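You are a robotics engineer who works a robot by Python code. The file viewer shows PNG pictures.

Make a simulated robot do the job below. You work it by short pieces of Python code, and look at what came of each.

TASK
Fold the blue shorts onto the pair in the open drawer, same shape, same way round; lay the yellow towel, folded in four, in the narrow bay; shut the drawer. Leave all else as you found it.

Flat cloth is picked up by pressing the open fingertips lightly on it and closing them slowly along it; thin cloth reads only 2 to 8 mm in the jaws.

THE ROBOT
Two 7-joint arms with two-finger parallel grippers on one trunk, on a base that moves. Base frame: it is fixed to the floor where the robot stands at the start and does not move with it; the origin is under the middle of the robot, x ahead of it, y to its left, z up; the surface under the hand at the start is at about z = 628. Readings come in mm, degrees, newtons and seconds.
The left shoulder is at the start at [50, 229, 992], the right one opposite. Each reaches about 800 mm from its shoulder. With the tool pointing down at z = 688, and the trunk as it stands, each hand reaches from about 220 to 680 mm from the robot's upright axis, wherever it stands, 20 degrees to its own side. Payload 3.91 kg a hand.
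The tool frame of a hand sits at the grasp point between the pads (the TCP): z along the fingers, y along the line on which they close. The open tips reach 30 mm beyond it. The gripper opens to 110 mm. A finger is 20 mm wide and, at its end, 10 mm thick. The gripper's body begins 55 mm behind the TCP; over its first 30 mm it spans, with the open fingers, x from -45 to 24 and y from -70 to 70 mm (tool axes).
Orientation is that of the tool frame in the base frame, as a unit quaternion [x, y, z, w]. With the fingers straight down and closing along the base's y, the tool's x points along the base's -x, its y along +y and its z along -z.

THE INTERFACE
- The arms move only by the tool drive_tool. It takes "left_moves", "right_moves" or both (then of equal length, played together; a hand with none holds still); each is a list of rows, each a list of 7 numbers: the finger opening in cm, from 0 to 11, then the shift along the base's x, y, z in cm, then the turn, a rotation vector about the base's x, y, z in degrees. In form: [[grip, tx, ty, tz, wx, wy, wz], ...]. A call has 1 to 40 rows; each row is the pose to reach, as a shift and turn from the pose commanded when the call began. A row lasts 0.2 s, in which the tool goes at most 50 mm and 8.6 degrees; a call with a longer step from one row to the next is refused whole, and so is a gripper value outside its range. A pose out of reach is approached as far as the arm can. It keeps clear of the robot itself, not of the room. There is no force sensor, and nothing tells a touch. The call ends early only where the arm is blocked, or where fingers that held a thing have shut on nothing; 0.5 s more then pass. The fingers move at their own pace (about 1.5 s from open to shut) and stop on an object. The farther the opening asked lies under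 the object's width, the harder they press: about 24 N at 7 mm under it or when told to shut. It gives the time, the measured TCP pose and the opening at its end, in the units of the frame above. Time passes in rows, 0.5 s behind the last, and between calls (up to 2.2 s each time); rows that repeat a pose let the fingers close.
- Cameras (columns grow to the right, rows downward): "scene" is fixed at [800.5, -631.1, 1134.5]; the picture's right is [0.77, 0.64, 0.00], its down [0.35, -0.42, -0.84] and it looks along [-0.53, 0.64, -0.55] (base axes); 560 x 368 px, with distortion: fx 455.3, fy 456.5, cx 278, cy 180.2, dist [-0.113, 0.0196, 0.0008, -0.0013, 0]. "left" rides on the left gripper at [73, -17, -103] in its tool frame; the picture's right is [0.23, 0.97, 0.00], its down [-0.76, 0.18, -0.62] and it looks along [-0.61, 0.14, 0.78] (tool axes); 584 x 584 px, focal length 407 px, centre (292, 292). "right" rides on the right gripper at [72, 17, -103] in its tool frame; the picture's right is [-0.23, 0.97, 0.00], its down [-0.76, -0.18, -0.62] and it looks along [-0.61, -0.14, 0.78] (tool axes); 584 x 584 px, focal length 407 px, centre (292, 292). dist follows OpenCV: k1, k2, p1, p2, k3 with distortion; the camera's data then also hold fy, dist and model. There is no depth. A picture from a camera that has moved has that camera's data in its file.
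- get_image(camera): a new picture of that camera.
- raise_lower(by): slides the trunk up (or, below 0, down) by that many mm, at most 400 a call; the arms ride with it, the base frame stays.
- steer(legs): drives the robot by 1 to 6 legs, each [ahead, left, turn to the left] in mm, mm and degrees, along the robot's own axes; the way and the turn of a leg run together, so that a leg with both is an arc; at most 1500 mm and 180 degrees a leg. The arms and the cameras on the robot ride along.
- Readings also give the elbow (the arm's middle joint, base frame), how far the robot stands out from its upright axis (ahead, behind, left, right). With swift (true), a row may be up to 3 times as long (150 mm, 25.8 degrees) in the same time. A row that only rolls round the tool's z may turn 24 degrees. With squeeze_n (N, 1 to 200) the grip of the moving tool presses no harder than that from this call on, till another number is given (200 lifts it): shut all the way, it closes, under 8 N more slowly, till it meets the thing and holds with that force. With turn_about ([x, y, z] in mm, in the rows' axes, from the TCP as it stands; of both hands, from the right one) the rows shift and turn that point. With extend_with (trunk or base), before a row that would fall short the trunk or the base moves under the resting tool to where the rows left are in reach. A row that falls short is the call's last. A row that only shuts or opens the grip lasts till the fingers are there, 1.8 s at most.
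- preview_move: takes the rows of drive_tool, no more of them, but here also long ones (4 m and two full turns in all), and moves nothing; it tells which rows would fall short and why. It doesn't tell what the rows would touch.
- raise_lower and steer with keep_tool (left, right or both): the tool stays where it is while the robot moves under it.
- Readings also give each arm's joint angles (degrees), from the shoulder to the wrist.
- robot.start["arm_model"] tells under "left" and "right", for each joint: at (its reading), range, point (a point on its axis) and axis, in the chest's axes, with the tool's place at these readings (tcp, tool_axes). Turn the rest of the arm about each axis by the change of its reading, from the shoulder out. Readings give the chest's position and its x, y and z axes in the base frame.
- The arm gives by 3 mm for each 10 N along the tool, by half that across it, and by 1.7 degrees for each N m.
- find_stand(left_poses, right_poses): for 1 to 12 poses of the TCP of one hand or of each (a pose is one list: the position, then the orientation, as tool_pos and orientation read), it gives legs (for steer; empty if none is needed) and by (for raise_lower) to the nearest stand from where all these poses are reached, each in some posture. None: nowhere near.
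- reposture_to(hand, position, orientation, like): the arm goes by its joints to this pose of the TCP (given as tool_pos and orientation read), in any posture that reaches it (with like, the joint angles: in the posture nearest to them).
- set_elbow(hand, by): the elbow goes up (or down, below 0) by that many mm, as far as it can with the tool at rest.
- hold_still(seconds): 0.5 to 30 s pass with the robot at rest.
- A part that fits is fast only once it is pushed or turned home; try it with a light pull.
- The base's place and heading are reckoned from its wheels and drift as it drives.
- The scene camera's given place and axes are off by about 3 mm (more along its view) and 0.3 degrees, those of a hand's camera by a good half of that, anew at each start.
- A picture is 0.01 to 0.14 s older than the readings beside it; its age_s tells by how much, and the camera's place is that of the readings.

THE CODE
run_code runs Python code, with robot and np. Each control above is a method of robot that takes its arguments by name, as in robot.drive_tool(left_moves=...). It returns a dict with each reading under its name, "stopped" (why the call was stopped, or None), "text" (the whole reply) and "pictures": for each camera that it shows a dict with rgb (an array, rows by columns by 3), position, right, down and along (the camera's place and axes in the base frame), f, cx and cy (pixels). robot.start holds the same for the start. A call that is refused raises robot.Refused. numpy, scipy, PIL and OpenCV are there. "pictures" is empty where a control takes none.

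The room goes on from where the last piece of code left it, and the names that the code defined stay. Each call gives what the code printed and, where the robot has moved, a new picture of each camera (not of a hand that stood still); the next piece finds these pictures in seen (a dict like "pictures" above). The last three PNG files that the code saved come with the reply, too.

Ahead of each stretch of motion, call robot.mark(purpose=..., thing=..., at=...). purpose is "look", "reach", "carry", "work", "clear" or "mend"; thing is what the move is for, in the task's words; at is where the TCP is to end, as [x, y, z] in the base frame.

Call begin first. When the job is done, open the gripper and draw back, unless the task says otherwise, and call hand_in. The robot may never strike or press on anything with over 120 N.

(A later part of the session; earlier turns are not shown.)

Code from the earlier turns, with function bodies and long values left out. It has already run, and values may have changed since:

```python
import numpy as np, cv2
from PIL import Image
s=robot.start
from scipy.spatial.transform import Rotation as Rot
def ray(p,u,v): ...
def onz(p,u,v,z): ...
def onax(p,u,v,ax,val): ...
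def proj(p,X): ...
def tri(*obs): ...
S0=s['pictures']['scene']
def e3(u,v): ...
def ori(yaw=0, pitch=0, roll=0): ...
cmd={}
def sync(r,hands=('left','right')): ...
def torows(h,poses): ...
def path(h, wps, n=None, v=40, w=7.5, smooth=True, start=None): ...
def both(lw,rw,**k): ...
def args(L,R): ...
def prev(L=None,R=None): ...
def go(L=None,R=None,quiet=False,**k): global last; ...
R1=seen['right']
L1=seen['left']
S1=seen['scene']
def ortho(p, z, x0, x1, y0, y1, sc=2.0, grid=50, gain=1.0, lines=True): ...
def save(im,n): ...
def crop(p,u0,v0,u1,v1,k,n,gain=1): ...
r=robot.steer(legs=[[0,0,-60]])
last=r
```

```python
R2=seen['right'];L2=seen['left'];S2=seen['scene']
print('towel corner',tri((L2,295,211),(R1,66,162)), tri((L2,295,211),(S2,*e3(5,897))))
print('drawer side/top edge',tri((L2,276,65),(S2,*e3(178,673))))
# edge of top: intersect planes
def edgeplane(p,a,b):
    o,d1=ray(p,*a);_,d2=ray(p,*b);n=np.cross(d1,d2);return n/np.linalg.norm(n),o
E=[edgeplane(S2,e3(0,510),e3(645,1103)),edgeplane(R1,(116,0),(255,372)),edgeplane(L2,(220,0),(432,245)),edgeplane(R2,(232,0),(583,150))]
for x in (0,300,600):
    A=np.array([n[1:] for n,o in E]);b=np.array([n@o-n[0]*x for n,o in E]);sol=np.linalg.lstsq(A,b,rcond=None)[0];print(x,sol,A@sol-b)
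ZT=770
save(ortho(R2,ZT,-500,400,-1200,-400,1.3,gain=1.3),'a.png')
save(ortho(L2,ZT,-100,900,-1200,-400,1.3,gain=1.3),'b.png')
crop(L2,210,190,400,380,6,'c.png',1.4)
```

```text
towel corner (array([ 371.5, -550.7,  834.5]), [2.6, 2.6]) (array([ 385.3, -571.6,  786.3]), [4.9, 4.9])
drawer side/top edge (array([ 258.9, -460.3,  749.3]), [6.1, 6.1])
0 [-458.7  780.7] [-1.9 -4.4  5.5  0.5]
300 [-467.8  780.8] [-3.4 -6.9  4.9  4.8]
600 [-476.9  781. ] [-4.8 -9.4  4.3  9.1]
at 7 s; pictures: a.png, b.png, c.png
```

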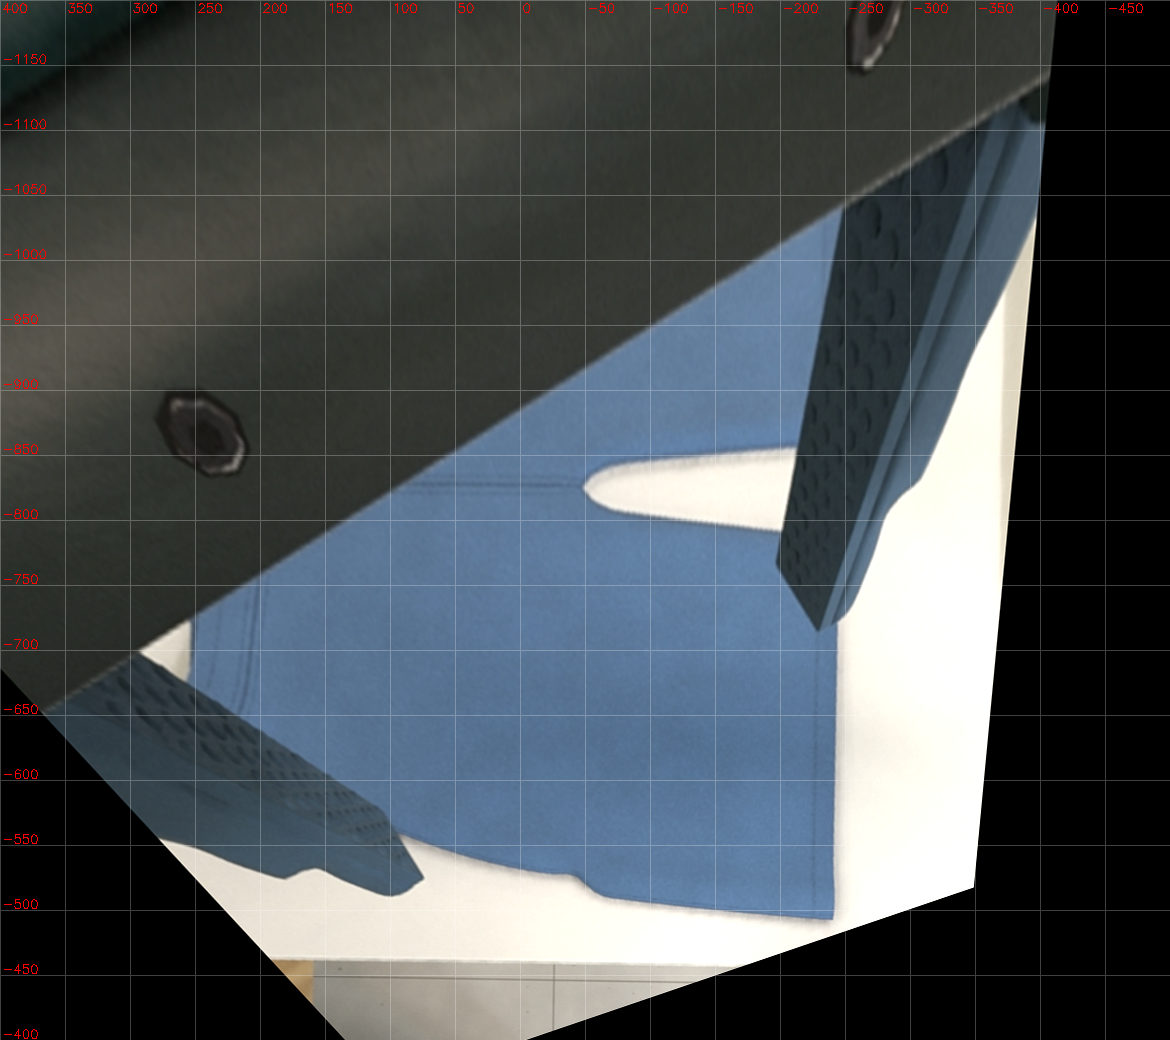

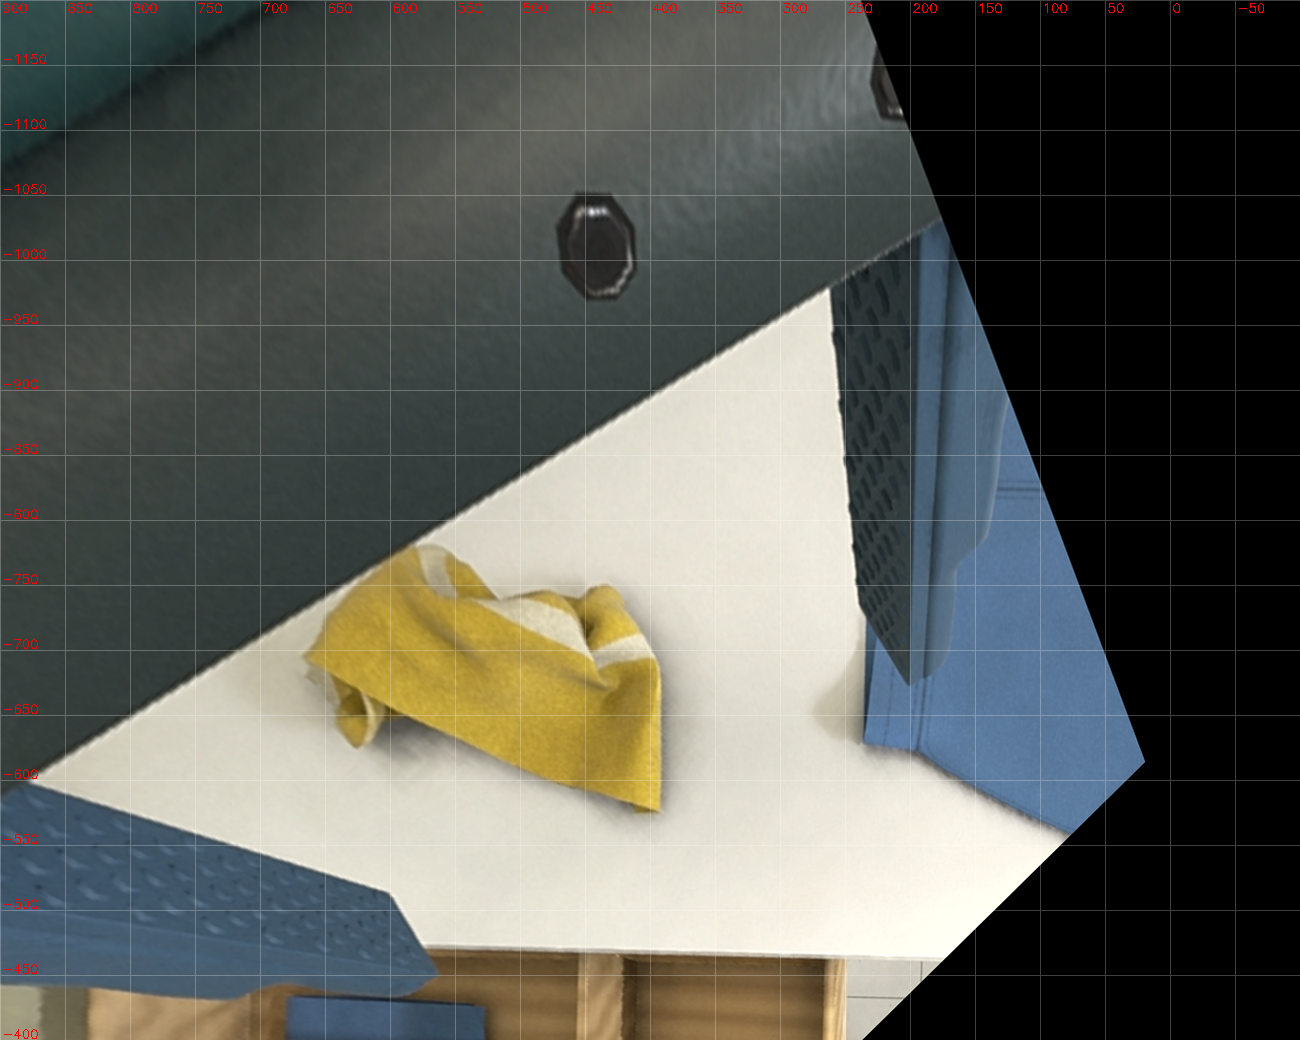

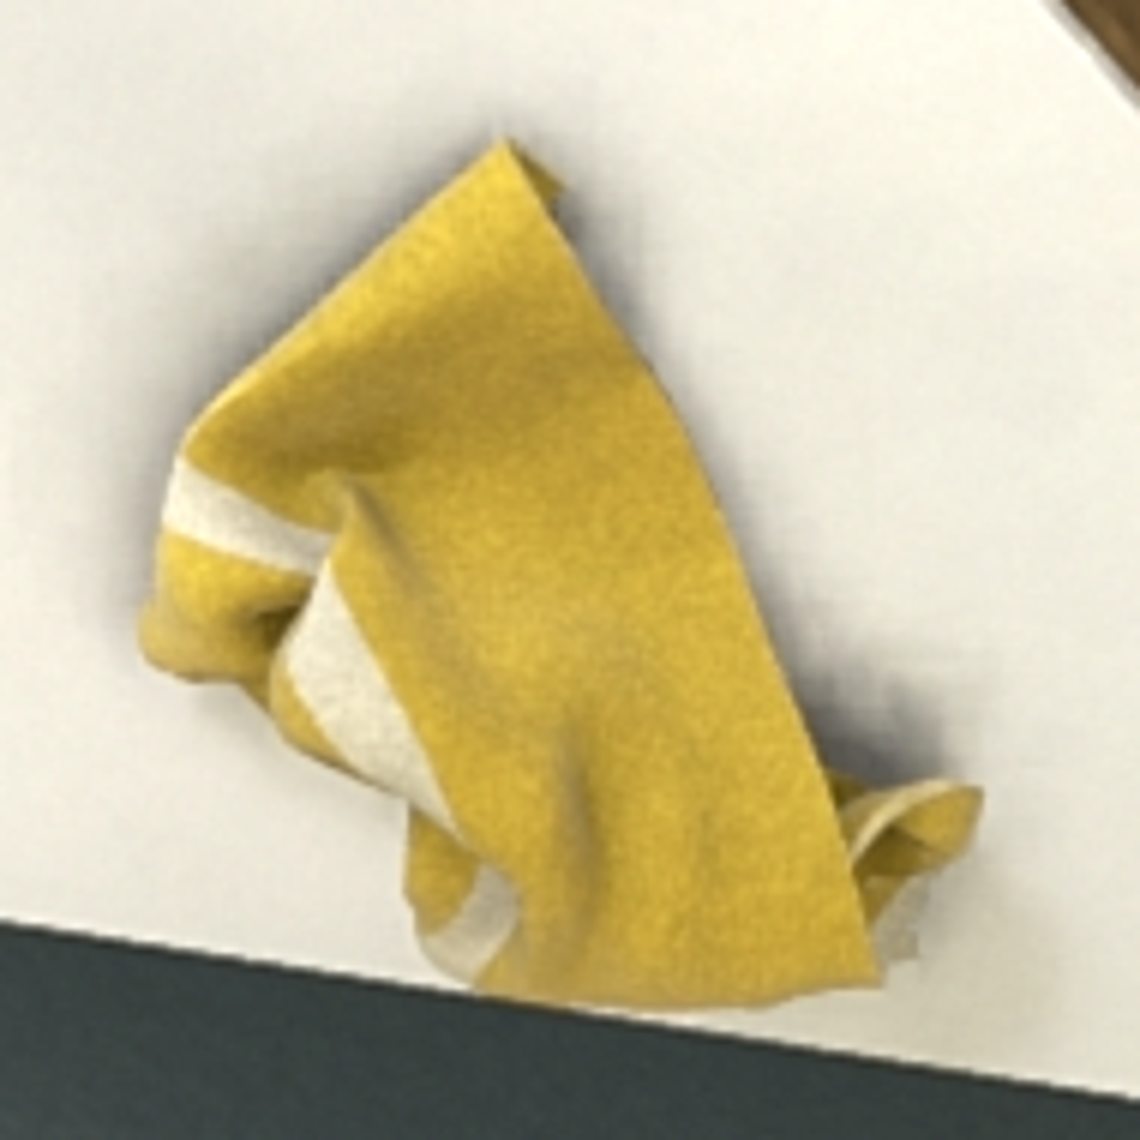

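```python
ims=[np.clip(p['rgb'][0:230,60:300].astype(float)*2.2,0,255).astype('u1') for p in (S0,S1,S2)]
Image.fromarray(np.hstack(ims)).resize((720*5//2,230*5//2),Image.BICUBIC).save('a.png')
for yy in (-100,-140,-180):
    print(yy,onax(S0,*e3(500,490),1,yy),onax(S0,*e3(290,370),1,yy),'|',onax(S0,*e3(745,395),1,-yy), '| high',onax(S1,150,110,1,yy),onax(S1,105,45,1,yy))
print('waist corner L2',onz(L2,175,162,788))
for n,uv in dict(hem=(138,16),kink=(340,130),crotch=(256,338),waist=(483,338),waist2=(500,315),hem2=(117,238),in1=(150,293),in2=(135,327)).items(): print(n,onz(R2,*uv,788))
save(np.hstack([ortho(R2,788,-400,350,-1150,-400,1.2,gain=1.2),ortho(L2,788,-100,350,-1150,-400,1.2,gain=1.2)]),'b.png')
q=list(ori(-90).as_quat())
print(robot.find_stand(left_poses=[[220,-810,815]+q],right_poses=[[-40,-810,815]+q])['text'])
print(robot.find_stand(left_poses=[[220,-1000,815]+q],right_poses=[[-220,-1100,815]+q])['text'])
```

```text
-100 [  21.3 -100.   590.1] [-279.6 -100.   601.6] | [ 97.3 100.  618. ] | high [ -11.1 -100.   715.5] [-153.7 -100.   837.9]
-140 [  80.  -140.   631.1] [-198.2 -140.   641.8] | [ 58.8 140.  589.7] | high [  50.  -140.   747.1] [ -81.9 -140.   860.2]
-180 [ 138.7 -180.   672.1] [-116.9 -180.   681.9] | [ 20.3 180.  561.5] | high [ 111.1 -180.   778.6] [ -10.  -180.   882.6]
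waist corner L2 [ 237.2 -621.1  788. ]
hem [-235.8 -489.1  788. ]
kink [ -49.3 -518.4  788. ]
crotch [ -49.7 -806.   788. ]
waist [ 238.6 -706.5  788. ]
waist2 [ 234.3 -664.2  788. ]
hem2 [-237.7 -705.8  788. ]
in1 [-194.  -773.5  788. ]
in2 [-206.  -838.4  788. ]
legs: [[225.0, -150.0, 0.0], [0.0, 0.0, -15.0]]
by: -200.0
legs: None
by: None
at 7 s; pictures: scene, a.png, b.png
```

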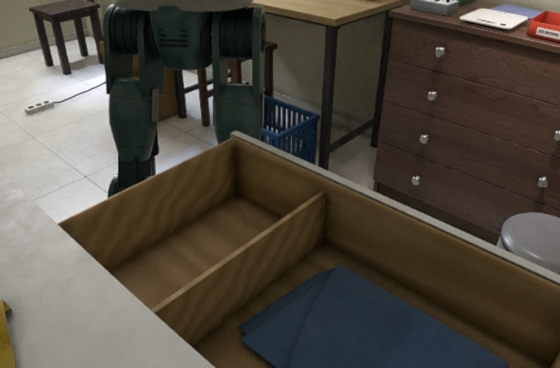

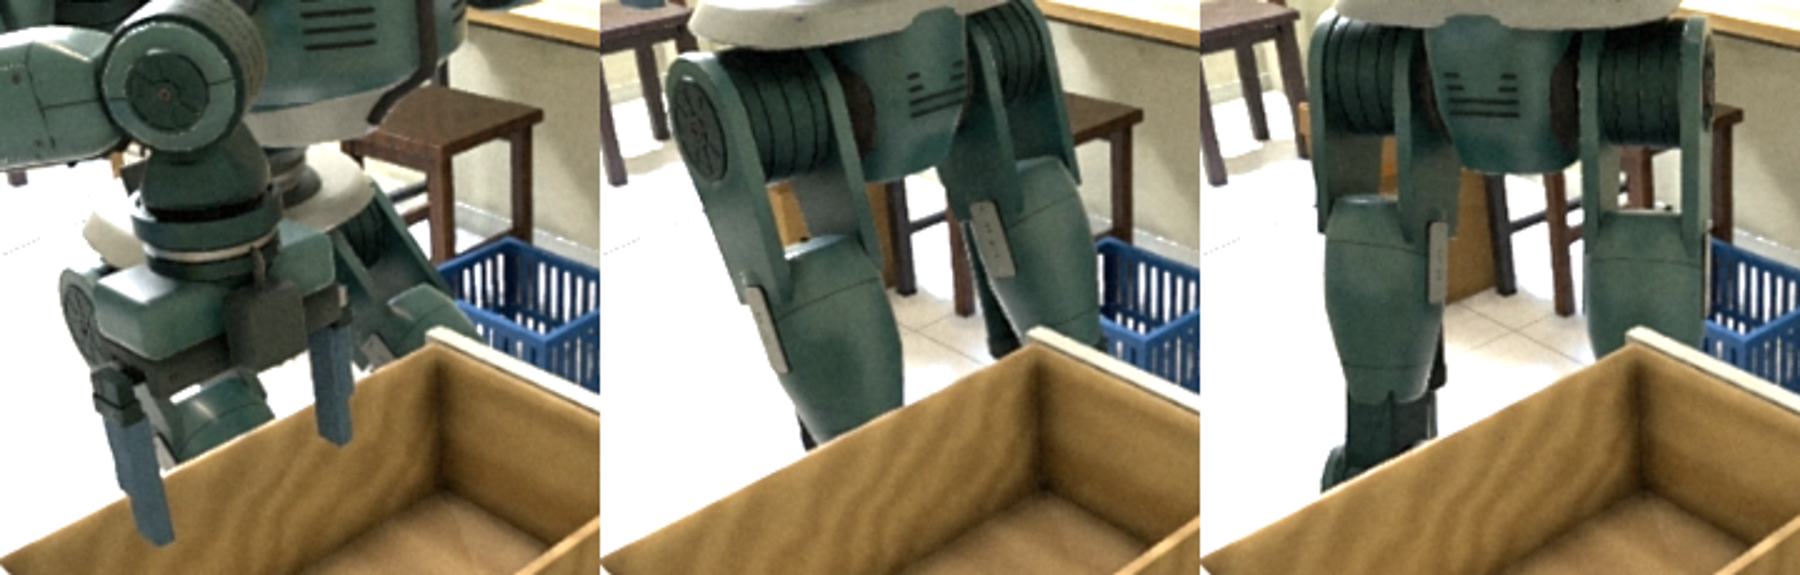

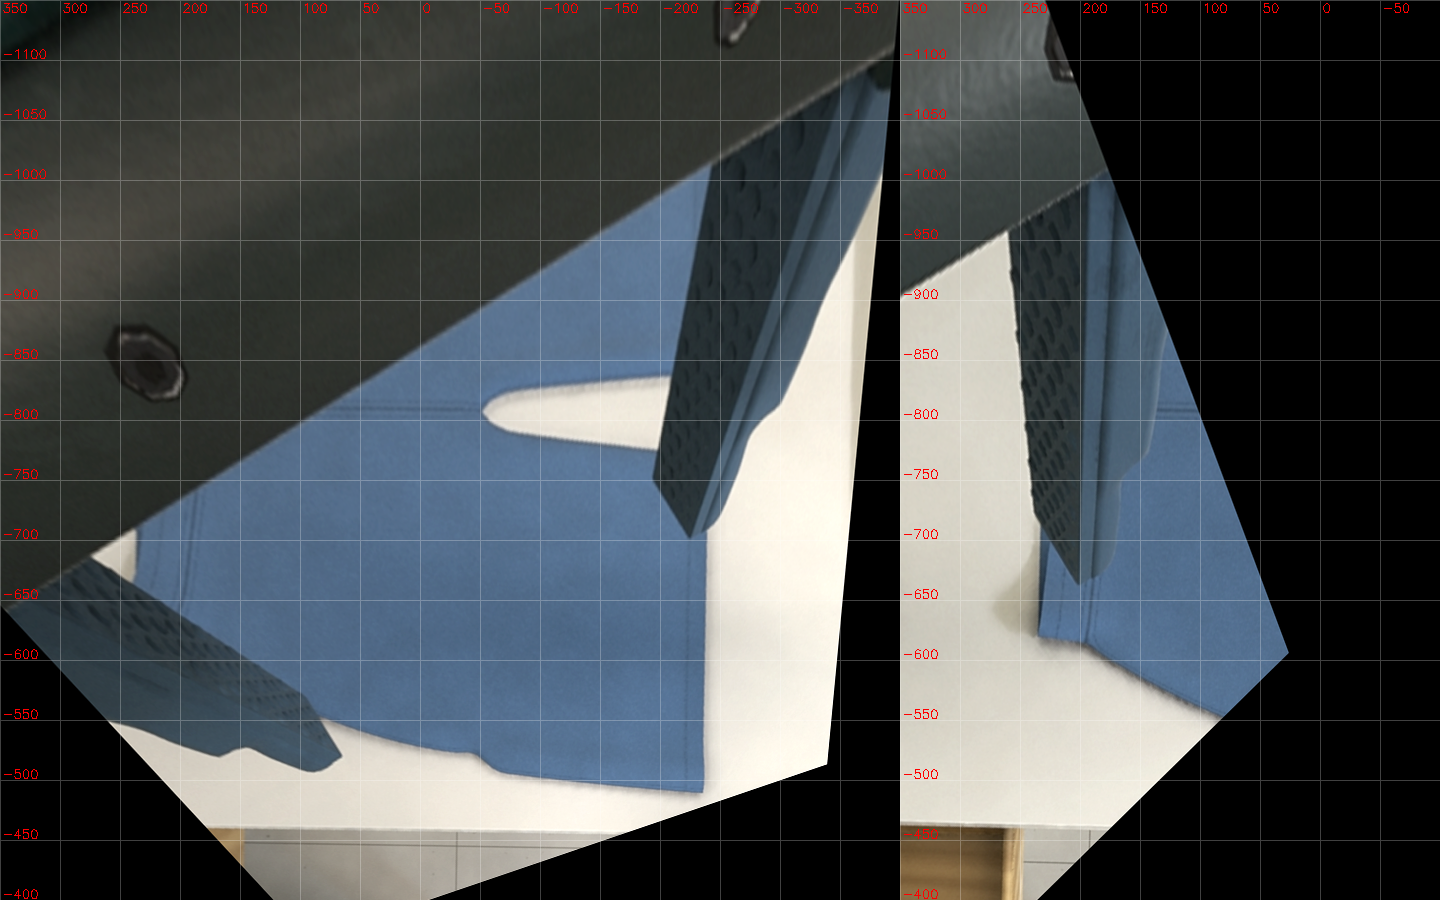

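```python
from scipy.optimize import least_squares
AM=s['arm_model']
def fk(h,q,full=False):
    m=AM[h];R=np.eye(3);t=np.zeros(3);pts=[]
    for i in range(7):
        a=np.array(m['axis'][i]);a=a/np.linalg.norm(a);p=np.array(m['point'][i])
        pts.append(R@p+t)
        Ri=Rot.from_rotvec(a*np.radians(q[i]-m['at'][i])).as_matrix()
        t=t+R@(p-Ri@p);R=R@Ri
    T=R@np.array(m['tool_axes']).T
    if full: return R@m['tcp']+t,T,np.array(pts)
    return R@m['tcp']+t,T
def ik(h,pos,Rw,base,q0,wq=0.02):
    bx,by,hd,cz=base;Rb=Rot.from_euler('z',hd,degrees=True)
    p=Rb.inv().apply(np.array(pos,float)-[bx,by,cz]);Rt=(Rb.inv()*Rw).as_matrix()
    rg=np.array(AM[h]['range']);lo=rg[:,0]+3;hi=rg[:,1]-3;q0=np.clip(q0,lo+.1,hi-.1)
    def f(q):
        a,T=fk(h,q);return np.r_[a-p,np.degrees(Rot.from_matrix(T@Rt.T).as_rotvec())*3,wq*(q-q0)]
    o=least_squares(f,q0,bounds=(lo,hi),max_nfev=60)
    return o.x,np.linalg.norm(o.fun[:3]),np.linalg.norm(o.fun[3:6])/3
def chain(h,poses,base,q0,pr=True):
    q=np.array(q0,float)
    for p,R in poses:
        q,e,ea=ik(h,p,R,base,q)
        if pr: print(h,np.array(p).round(),q.round(),'err',round(e,1),round(ea,1),'elbow z',round(fk(h,q,True)[2][3][2]+base[3]))
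    return q
print(fk('right',last['right_joint angles'])[0])
B=(-20,-190,-90,1050)
for yl in (-180,0):
  chain('left',[([215,-640,900],ori(-90)),([215,-640,900],ori((-90+yl)/2)),([215,-640,815],ori(yl)),([215,-470,1000],ori(yl)),([215,-700,820],ori(yl))],B,last['left_joint angles'])
for yr in (0,-180):
  chain('right',[([-215,-510,900],ori(-90)),([-215,-510,900],ori((-90+yr)/2)),([-215,-510,815],ori(yr)),([-215,-420,1080],ori(yr)),([-215,-820,820],ori(yr))],B,last['right_joint angles'])
```

```text
[ 361.8 -349.3 -177.8]
left [ 215 -640  900] [ 96.  52. -90. 105.  95. -93.  53.] err 0.0 0.0 elbow z 1071
left [ 215 -640  900] [ 95.  52. -89. 105.  94. -94.   8.] err 0.0 0.0 elbow z 1069
left [ 215 -640  815] [ 87.  52. -95. 105.  87. -84. -37.] err 0.0 0.0 elbow z 1038
left [ 215 -470 1000] [ 112.   67.  -79.  135.  118. -105.  -17.] err 0.0 0.0 elbow z 1105
left [ 215 -700  820] [ 90.  44. -97.  89.  90. -83. -45.] err 0.0 0.0 elbow z 1046
left [ 215 -640  900] [ 96.  52. -90. 105.  95. -93.  53.] err 0.0 0.0 elbow z 1071
left [ 215 -640  900] [ 97.  52. -91. 105.  95. -93.  98.] err 0.0 0.0 elbow z 1073
left [ 215 -640  815] [ 88.  52. -95. 105.  87. -84. 143.] err 0.0 0.0 elbow z 1040
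left [ 215 -470 1000] [ 112.   67.  -80.  135.  118. -104.  163.] err 0.0 0.0 elbow z 1106
left [ 215 -700  820] [ 90.  44. -97.  89.  90. -83. 135.] err 0.0 0.0 elbow z 1047
right [-215 -510  900] [  72.   54.  -60.  134.  -88.  108. -102.] err 0.0 0.0 elbow z 997
right [-215 -510  900] [  71.   54.  -60.  134.  -88.  108. -147.] err 0.0 0.0 elbow z 996
right [-215 -510  815] [ 127.   36. -144.  140. -101.   52. -169.] err 15.3 9.6 elbow z 1194
right [-215 -420 1080] [ 111.   51.  -56.  134.  -43.  112. -169.] err 13.4 4.1 elbow z 1137
right [-215 -820  820] [ 114.   22. -144.   92. -111.   36. -169.] err 39.9 37.4 elbow z 1152
right [-215 -510  900] [  72.   54.  -60.  134.  -88.  108. -102.] err 0.0 0.0 elbow z 997
right [-215 -510  900] [ 72.  54. -61. 134. -88. 108. -57.] err 0.0 0.0 elbow z 999
right [-215 -510  815] [  59.   55.  -66.  134. -104.  100.  -16.] err 0.0 0.0 elbow z 959
right [-215 -420 1080] [116.  54. -62. 132. -43. 112.   2.] err 0.0 0.0 elbow z 1144
right [-215 -820  820] [ 88.  18. -97.  43. -86.  84. -65.] err 0.0 0.0 elbow z 1040
at 7 s; pictures: none, as the robot has not moved
```

```python
def stand(lp,rp):
    r=robot.find_stand(left_poses=[list(p)+list(R.as_quat()) for p,R in lp],right_poses=[list(p)+list(R.as_quat()) for p,R in rp])
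    if r['legs'] is None: return None
    x,y,h=last['robot x, y, heading']
    for a,b,t in r['legs']:
        c,s_=np.cos(np.radians(h)),np.sin(np.radians(h));x+=c*a-s_*b;y+=s_*a+c*b;h+=t
    return np.array([x,y,h,last['chest position'][2]+r['by']]),r['legs']
for yy in (-700,-780,-830,-880,-930,-980):
    print(yy,stand([([215,yy,815],ori(-180))],[([-215,yy,815],ori(-180))]))
for yy in (-300,-400,-450):
    print('drawer',yy,stand([([790,yy,700],ori(-180)),([790,-200,680],ori(-180))],[([560,yy,700],ori(-180)),([560,-200,680],ori(-180))]))
```

```text
-700 (array([  -9.4, -269.2,  -73.3, 1151.5]), [[225.0, -150.0, 0.0], [0.0, 0.0, -15.0]])
-780 (array([  -9.4, -269.2,  -88.3, 1151.5]), [[225.0, -150.0, 0.0], [0.0, 0.0, -30.0]])
-830 (array([  -9.4, -269.2,  -88.3, 1051.5]), [[225.0, -150.0, 0.0], [0.0, 0.0, -30.0]])
-880 (array([  -9.4, -269.2,  -88.3, 1051.5]), [[225.0, -150.0, 0.0], [0.0, 0.0, -30.0]])
-930 None
-980 None
drawer -300 (array([461.7, 109.9, -58.3, 851.5]), [[150.0, 450.0, 0.0]])
drawer -400 (array([ 628.7,  125. ,  -88.3, 1051.5]), [[225.0, 600.0, 0.0], [0.0, 0.0, -30.0]])
drawer -450 (array([ 628.7,  125. ,  -88.3, 1051.5]), [[225.0, 600.0, 0.0], [0.0, 0.0, -30.0]])
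at 7 s; pictures: scene
```

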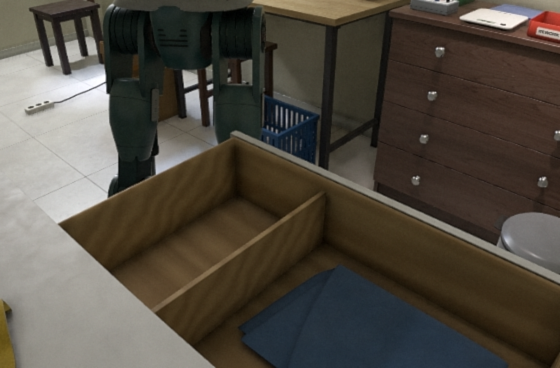

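```python
def leg(frm,to):
    th=np.radians(to[2]-frm[2]);d=np.array(to[:2],float)-frm[:2];a=np.radians(frm[2])+th/2
    v=np.array([np.cos(a)*d[0]+np.sin(a)*d[1],-np.sin(a)*d[0]+np.cos(a)*d[1]])/np.sinc(th/2/np.pi)
    return [float(v[0]),float(v[1]),float(np.degrees(th))]
def drive(*tos,**k):
    global last
    f=np.array(last['robot x, y, heading'],float);legs=[]
    for t in tos: legs.append(leg(f,t));f=np.array(t,float)
    r=robot.steer(legs=legs,**k);last=r;print(legs);print(r['text']);sync(r);return r
robot.mark(purpose="reach",thing="the blue shorts",at=[-30,-590,1164])
r=drive((-20,-70,-90.5))
```

```text
[[63.94060333389619, -38.89326829825691, -32.2]]
t: 9.2
left_tool_pos: [-30.4, -589.0, 1164.6]
left_orientation: [0.711, 0.703, 0.001, -0.001]
left_width: 109.9
left_joint angles: [100.8, 5.1, -87.3, 64.7, 98.5, -98.0, 59.9]
left_elbow: [217.9, -426.0, 1310.9]
right_tool_pos: [-367.7, -431.8, 1073.6]
right_orientation: [0.707, 0.707, -0.002, -0.002]
right_width: 109.9
right_joint angles: [61.4, 78.3, -56.1, 121.3, -91.9, 98.0, -138.9]
right_elbow: [-547.1, -195.1, 1223.0]
trunk travel left (down, up): [-472.0, 31.0]
robot x, y, heading: [-19.1, -69.4, -90.1]
stands out: [570.0, 300.0, 300.0, 600.0]
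chest position: [-17.8, -70.6, 1251.4]
chest axes: [[-0.0021, -1.0, 0.0001], [1.0, -0.0021, -0.0003], [0.0003, 0.0001, 1.0]]
at 9 s; pictures: scene, right, left
```

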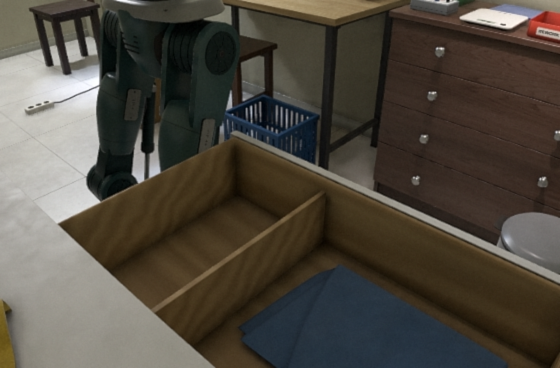

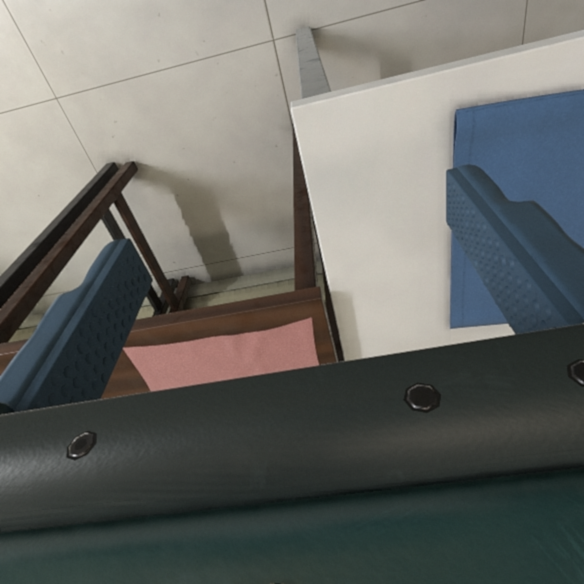

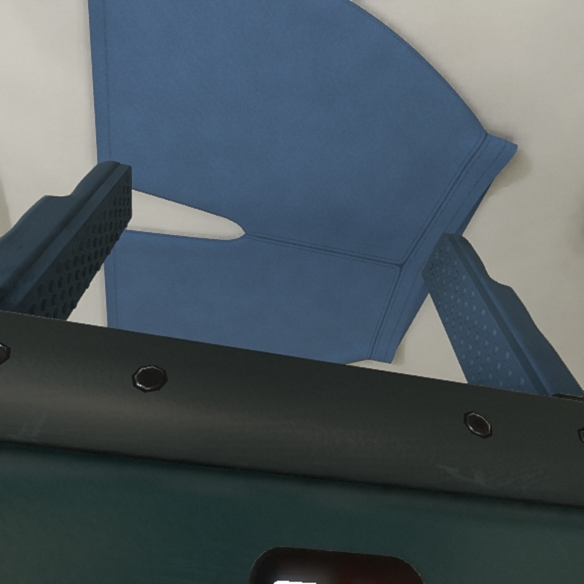

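```python
R3=seen['right'];L3=seen['left'];S3=seen['scene']
crop(L3,340,100,560,380,4,'b.png',1.6)
crop(R3,420,60,584,340,4,'c.png',1.6)
print('crotch',tri((L3,246,233),(R2,256,338)))
print('waist corner',tri((L3,518,146),(L2,175,162)))
print('hem corner',tri((R3,455,110),(R2,138,16)))
save(np.hstack([ortho(L3,788,-300,300,-1150,-420,1.3,gain=1.3),ortho(R3,788,-450,-100,-1150,-420,1.3,gain=1.3)]),'a.png')
```

```text
crotch (array([ -48.8, -801. ,  791.7]), [2.0, 2.0])
waist corner (array([ 236.3, -613. ,  805.6]), [0.2, 0.2])
hem corner (array([-233.1, -487.2,  797.3]), [0.3, 0.3])
at 9 s; pictures: b.png, c.png, a.png
```

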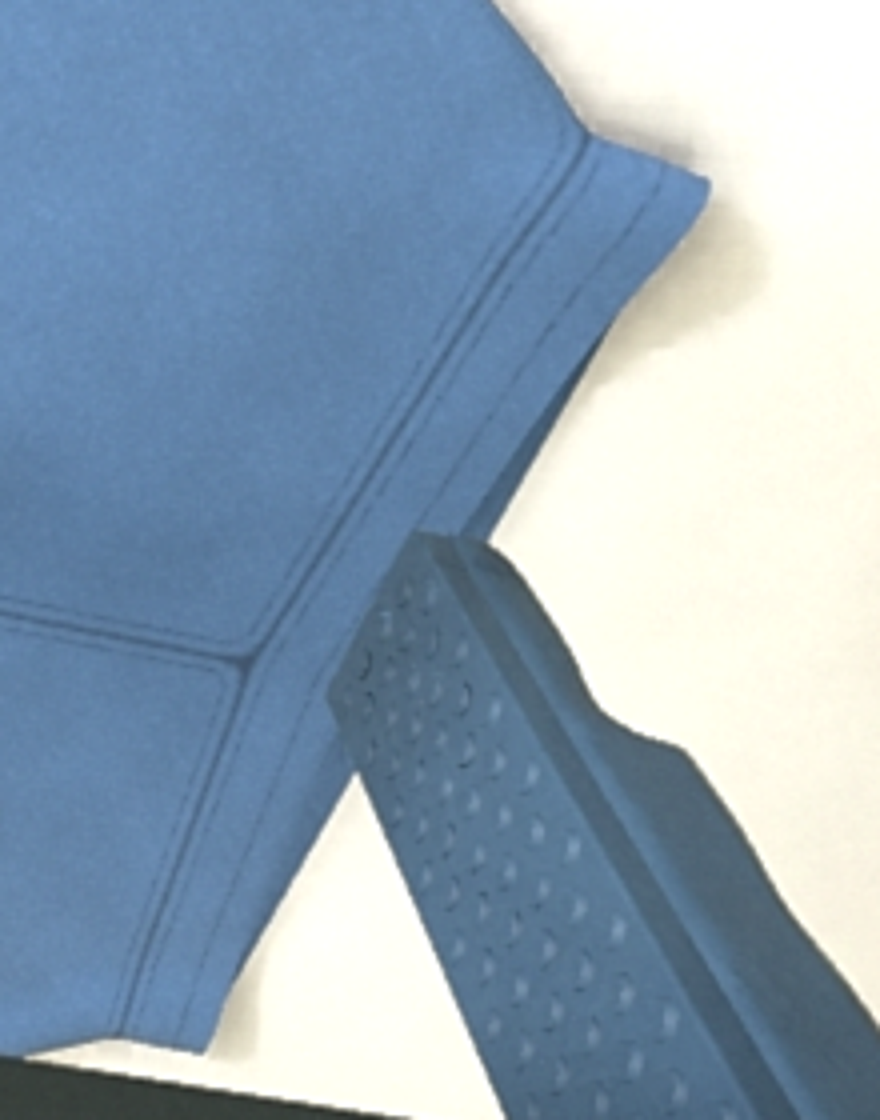

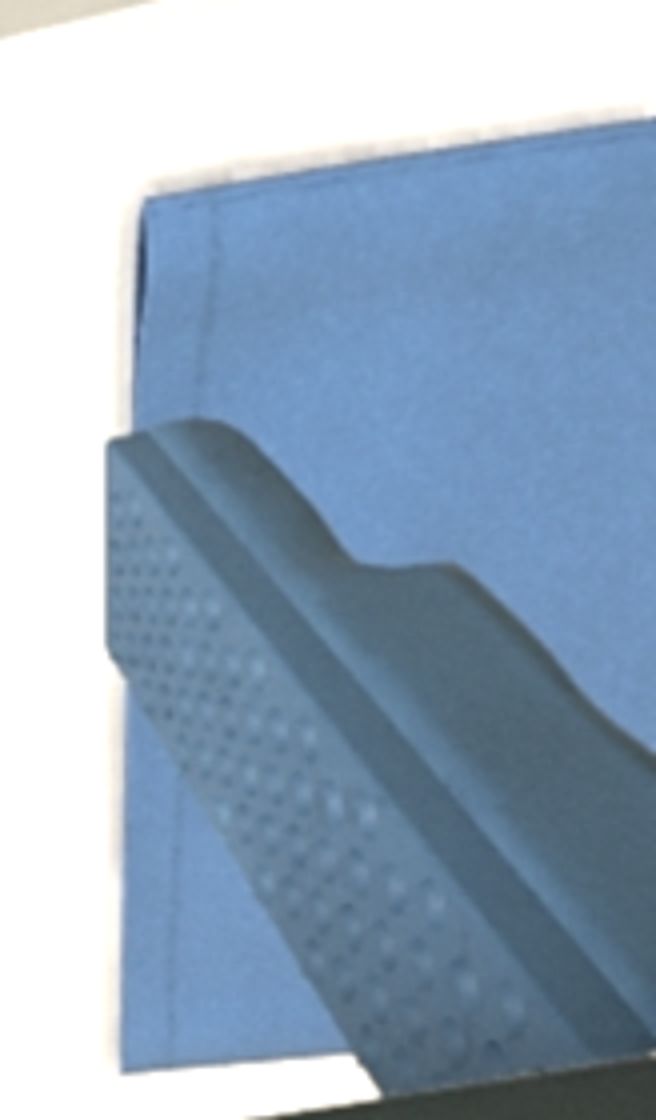

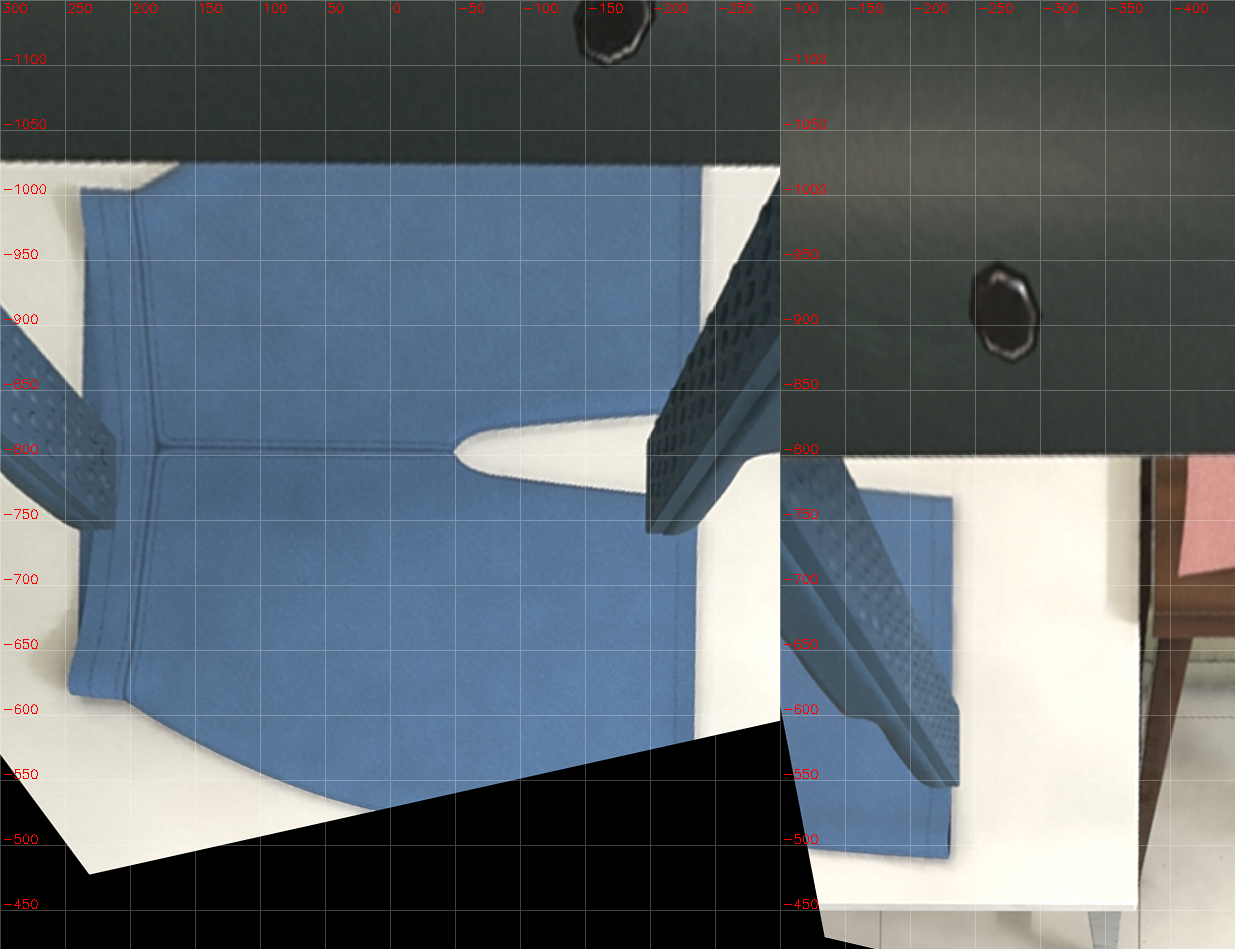

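```python
robot.mark(purpose="reach",thing="the blue shorts",at=[213,-631,865])
r=robot.raise_lower(by=-190); last=r; sync(r); print(r['text'])
L,R=both([([160,-622,920],ori(-160),6),([213,-631,865],ori(-180),5)],[([-240,-495,880],ori(-160),6),([-208,-510,865],ori(-180),5)])
print(len(L)); p=robot.preview_move(**args(L,R)); print(p['text'])
```

```text
t: 12.2
left_tool_pos: [-30.5, -589.0, 975.1]
left_orientation: [0.711, 0.703, 0.001, -0.002]
left_width: 109.9
left_joint angles: [100.7, 5.2, -87.1, 64.7, 98.3, -98.1, 59.9]
left_elbow: [218.0, -426.9, 1121.1]
right_tool_pos: [-367.8, -431.8, 884.3]
right_orientation: [0.708, 0.706, -0.002, -0.002]
right_width: 109.9
right_joint angles: [61.7, 78.3, -56.4, 121.3, -91.9, 98.0, -138.8]
right_elbow: [-548.1, -195.0, 1033.9]
trunk travel left (down, up): [-282.0, 221.0]
robot x, y, heading: [-19.2, -69.6, -90.1]
stands out: [570.0, 300.0, 300.0, 600.0]
chest position: [-18.0, -71.2, 1061.8]
chest axes: [[-0.0025, -1.0, 0.0], [1.0, -0.0025, 0.0], [0.0, 0.0, 1.0]]
15
every row is in reach
at 12 s; pictures: scene, right, left
```

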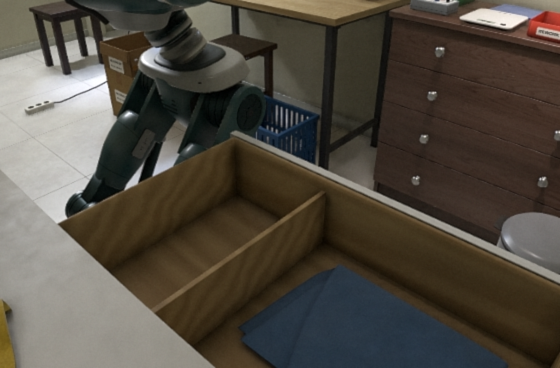

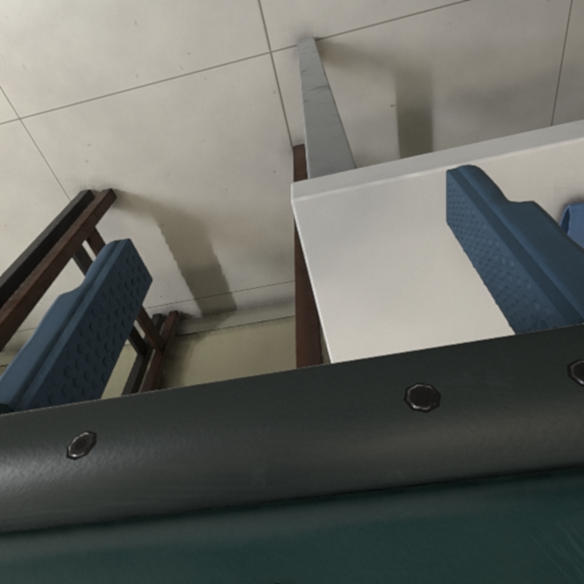

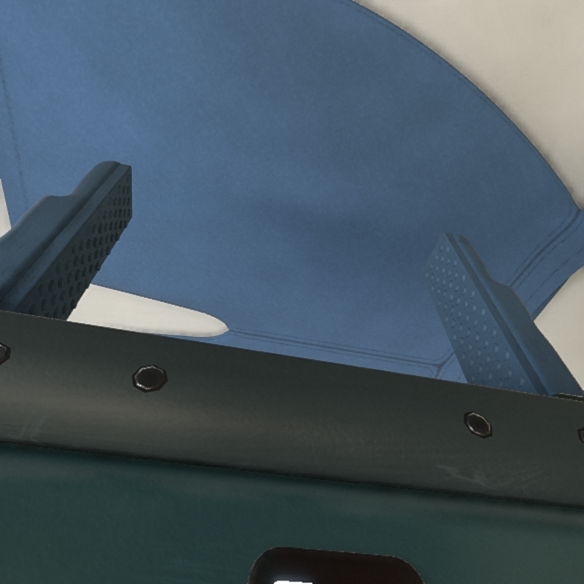

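```python
R4=seen['right'];L4=seen['left']
print('table corner',tri((R3,291,106),(R4,291,201)))
print('crotch',tri((L3,246,233),(L4,230,328)),'seam T',tri((L3,401,265),(L4,440,366)))
r=go(L,R)
```

```text
table corner (array([-372.8, -452.5,  791.2]), [0.5, 0.5])
crotch (array([ -47.3, -806.3,  780.8]), [0.2, 0.2]) seam T (array([ 176.7, -804.7,  789.7]), [0.2, 0.2])
t: 15.7
left_tool_pos: [212.7, -631.1, 864.1]
left_orientation: [1.0, 0.0, 0.0, -0.001]
left_width: 50.9
left_joint angles: [89.4, 36.9, -90.3, 74.5, 89.7, -89.3, -52.3]
left_elbow: [379.8, -382.1, 1058.0]
right_tool_pos: [-208.3, -509.9, 863.7]
right_orientation: [1.0, 0.002, -0.001, 0.0]
right_width: 50.9
right_joint angles: [70.3, 44.1, -66.5, 107.9, -100.7, 103.2, -30.8]
right_elbow: [-449.9, -344.0, 990.2]
left joints allow a turn about the tool's z of: [120.0, -220.0]
right joints allow a turn about the tool's z of: [200.0, -140.0]
trunk travel left (down, up): [-282.0, 221.0]
robot x, y, heading: [-19.2, -69.6, -90.1]
stands out: [620.0, 300.0, 460.0, 500.0]
chest position: [-18.0, -70.9, 1061.4]
chest axes: [[-0.0025, -1.0, -0.0001], [1.0, -0.0025, 0.0], [0.0, -0.0001, 1.0]]
at 16 s; pictures: scene, right, left
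```

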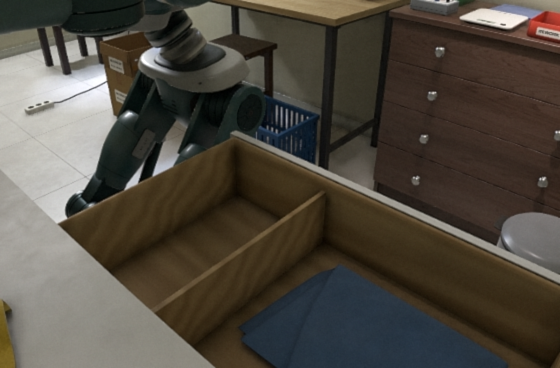

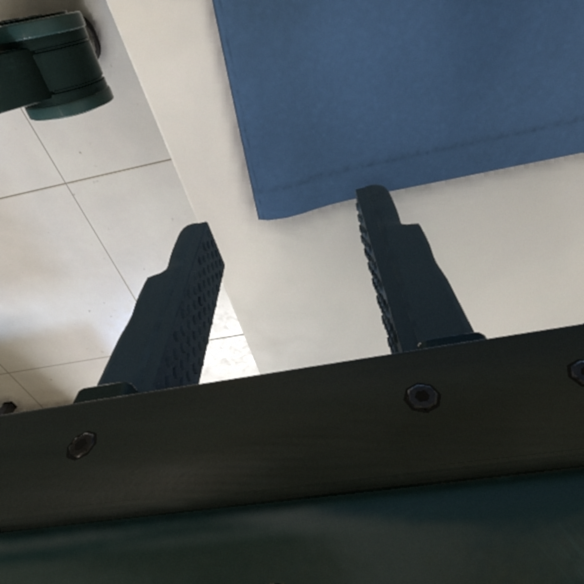

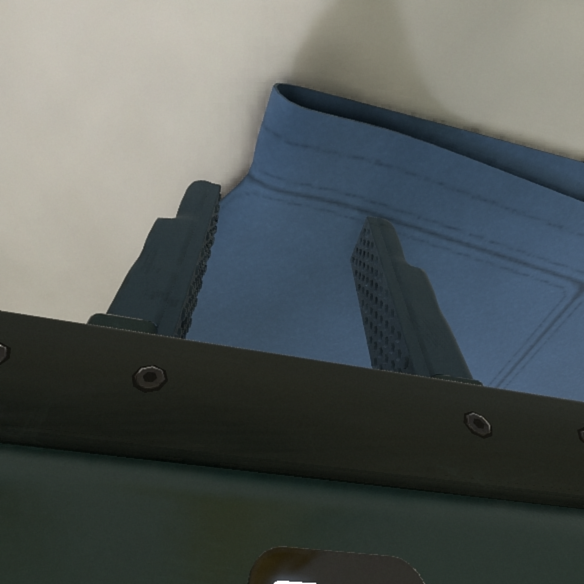

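```python
R5=seen['right'];L5=seen['left']
print('waist corner',tri((L3,518,146),(L2,175,162),(L5,274,84)))
print('waistband low',tri((L3,486,134),(L4,580,209),(L5,249,174)))
print('seam T',tri((L3,401,265),(L4,440,366),(L5,581,289)))
print('hem corner',tri((R3,455,110),(R2,138,16),(R5,259,219)))
for z in (785,792,800): print(z,onz(R5,259,219,z),onz(R5,213,0,z),onz(L5,274,84,z),onz(L5,249,174,z))
print('table edge',[onz(R5,u,v,z) for u,v in((110,0),(258,372)) for z in(780,790)])
# fingertips: inner faces at y=+-25.4
def tip(p,h,u,v,sgn,w):
    return onax(p,u,v,1,last[h+'_tool_pos'][1]+sgn*w/2)-last[h+'_tool_pos']
print(tip(L5,'left',221,184,1,51),tip(L5,'left',367,217,-1,51),tip(L5,'left',350,259,-1,51))
print(tip(R5,'right',207,222,1,51),tip(R5,'right',224,265,1,51),tip(R5,'right',357,189,-1,51))
```

```text
waist corner (array([ 242.8, -616.7,  793. ]), [1.5, 6.2, 5.0])
waistband low (array([ 206. , -612.5,  785.9]), [1.3, 0.9, 0.5])
seam T (array([ 180.6, -809.5,  783.5]), [1.2, 1.0, 0.4])
hem corner (array([-230.9, -489.3,  786.9]), [1.4, 5.0, 4.4])
785 [-227.  -488.6  785. ] [-137.  -496.6  785. ] [ 246.1 -615.9  785. ] [ 206.  -612.1  785. ]
792 [-223.4 -490.   792. ] [-136.9 -497.7  792. ] [ 247.5 -615.8  792. ] [ 209.  -612.2  792. ]
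800 [-219.4 -491.7  800. ] [-136.8 -499.   800. ] [ 249.2 -615.8  800. ] [ 212.4 -612.4  800. ]
table edge [array([-128.4, -458. ,  780. ]), array([-128.7, -461.7,  790. ]), array([-344.9, -454.2,  780. ]), array([-333.7, -458. ,  790. ])]
[ 17.6  25.5 -10.2] [  9.5 -25.5 -26.4] [ -9.6 -25.5 -27.3]
[ 15.7  25.5 -16.4] [ -1.9  25.5 -16.1] [ 10.1 -25.5 -29.2]
at 16 s; pictures: none, as the robot has not moved
```

```python
def brief(r=None):
    r=r or last
    for h in ('left','right'):
        print(h,r[h+'_tool_pos'],'dev',(np.array(r[h+'_tool_pos'])-cmd[h][0]).round(1),'w',r[h+'_width'],'q',np.round(r[h+'_joint angles']))
    print('t',r['t'],'chest',r['chest position'],'base',r['robot x, y, heading'])
robot.mark(purpose="reach",thing="the blue shorts",at=[220,-633,812])
L,R=both([([220,-633,835],None,5),([220,-633,812],None,5)],[([-205,-510,835],None,5),([-205,-510,812],None,5)],v=16)
r=go(L,R,quiet=True);brief()
```

```text
left [220.0, -633.4, 812.5] dev [ 0.  -0.4  0.5] w 50.6 q [ 84.  37. -91.  73.  87. -84. -54.]
right [-205.1, -510.0, 811.3] dev [-0.1  0.  -0.7] w 50.9 q [  65.   44.  -70.  107. -106.   97.  -32.]
t 17.1 chest [-18.0, -70.7, 1061.4] base [-19.2, -69.6, -90.1]
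at 17 s; pictures: scene, right, left
```

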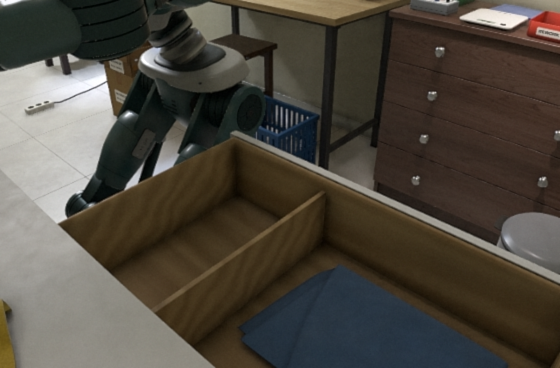

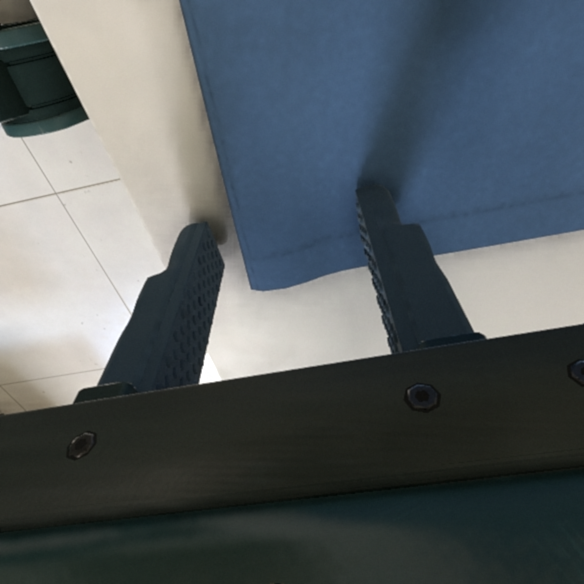

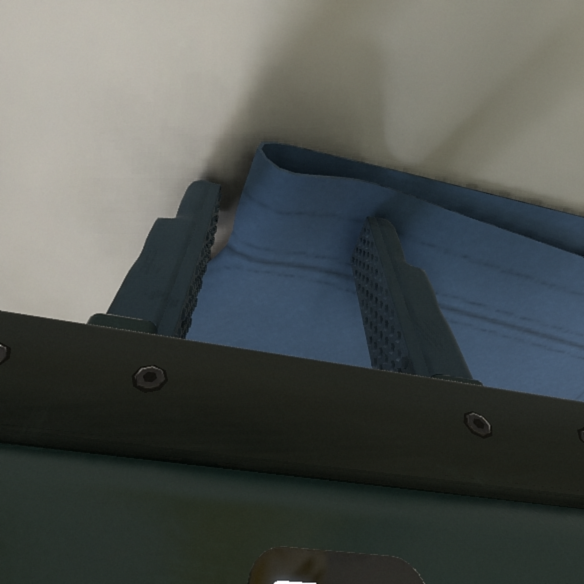

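```python
def close_rows(h,g0,g1=0,n=8,hold=2,dz=0):
    p,R,_=cmd[h]
    return [(p+[0,0,dz*min(1,(i+1)/n)],R,g0+(g1-g0)*min(1,(i+1)/n)) for i in range(n+hold)]
L=[(np.array([220,-633,811.]),cmd['left'][1],5)];R=[(np.array([-205,-510,807.5]),cmd['right'][1],5)]
r=go(L,R,quiet=True);brief()
if r['right_tool_pos'][2]-807.5>0.0:
    r=go(close_rows('left',5),close_rows('right',5),quiet=True);brief()
```

```text
left [220.1, -633.2, 812.3] dev [ 0.1 -0.2  1.3] w 50.6 q [ 84.  37. -91.  73.  87. -84. -54.]
right [-205.1, -509.9, 809.8] dev [-0.1  0.1  2.3] w 50.6 q [  65.   44.  -70.  107. -107.   97.  -32.]
t 17.6 chest [-18.1, -70.3, 1061.3] base [-19.2, -69.5, -90.1]
STOPPED stopped in row 4 (right hand): the held thing left the tool; the commanded pose is now the measured one
left [219.1, -633.6, 812.9] dev [-0.9 -0.6  1.9] w 23.0 q [ 84.  37. -91.  73.  87. -84. -54.]
right [-204.4, -511.1, 810.9] dev [ 0.6 -1.1  3.4] w 26.2 q [  65.   44.  -70.  107. -107.   97.  -32.]
t 19.9 chest [-18.2, -70.8, 1061.0] base [-19.2, -69.5, -90.1]
at 20 s; pictures: scene, right, left
```

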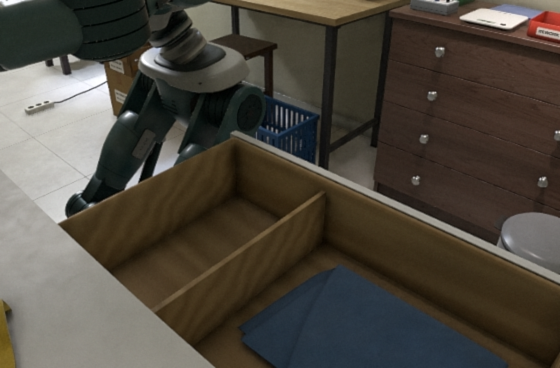

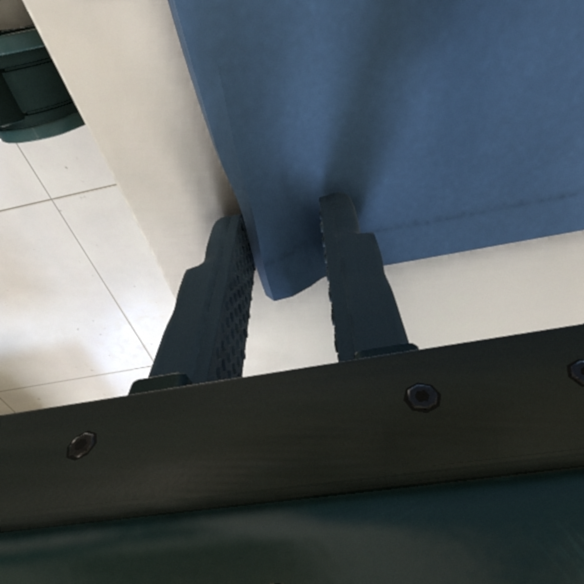

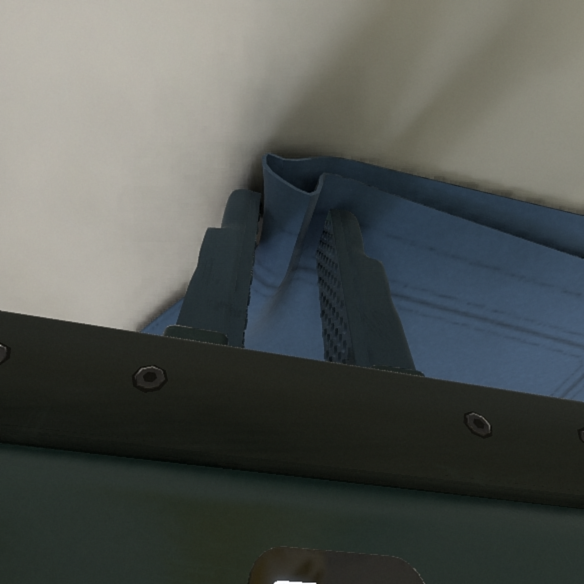

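```python
sync(r)
r=go(close_rows('left',2.3,n=4,dz=-0.5),close_rows('right',2.6,n=4,dz=-0.8),quiet=True);brief()
```

```text
left [218.7, -633.9, 813.0] dev [-0.4 -0.3  0.6] w 7.0 q [ 84.  37. -91.  73.  86. -84. -54.]
right [-204.0, -511.8, 812.0] dev [ 0.4 -0.7  1.9] w 8.4 q [  65.   44.  -70.  107. -107.   97.  -32.]
t 26.9 chest [-18.1, -70.5, 1061.2] base [-19.2, -69.6, -90.1]
at 27 s; pictures: scene, right, left
```

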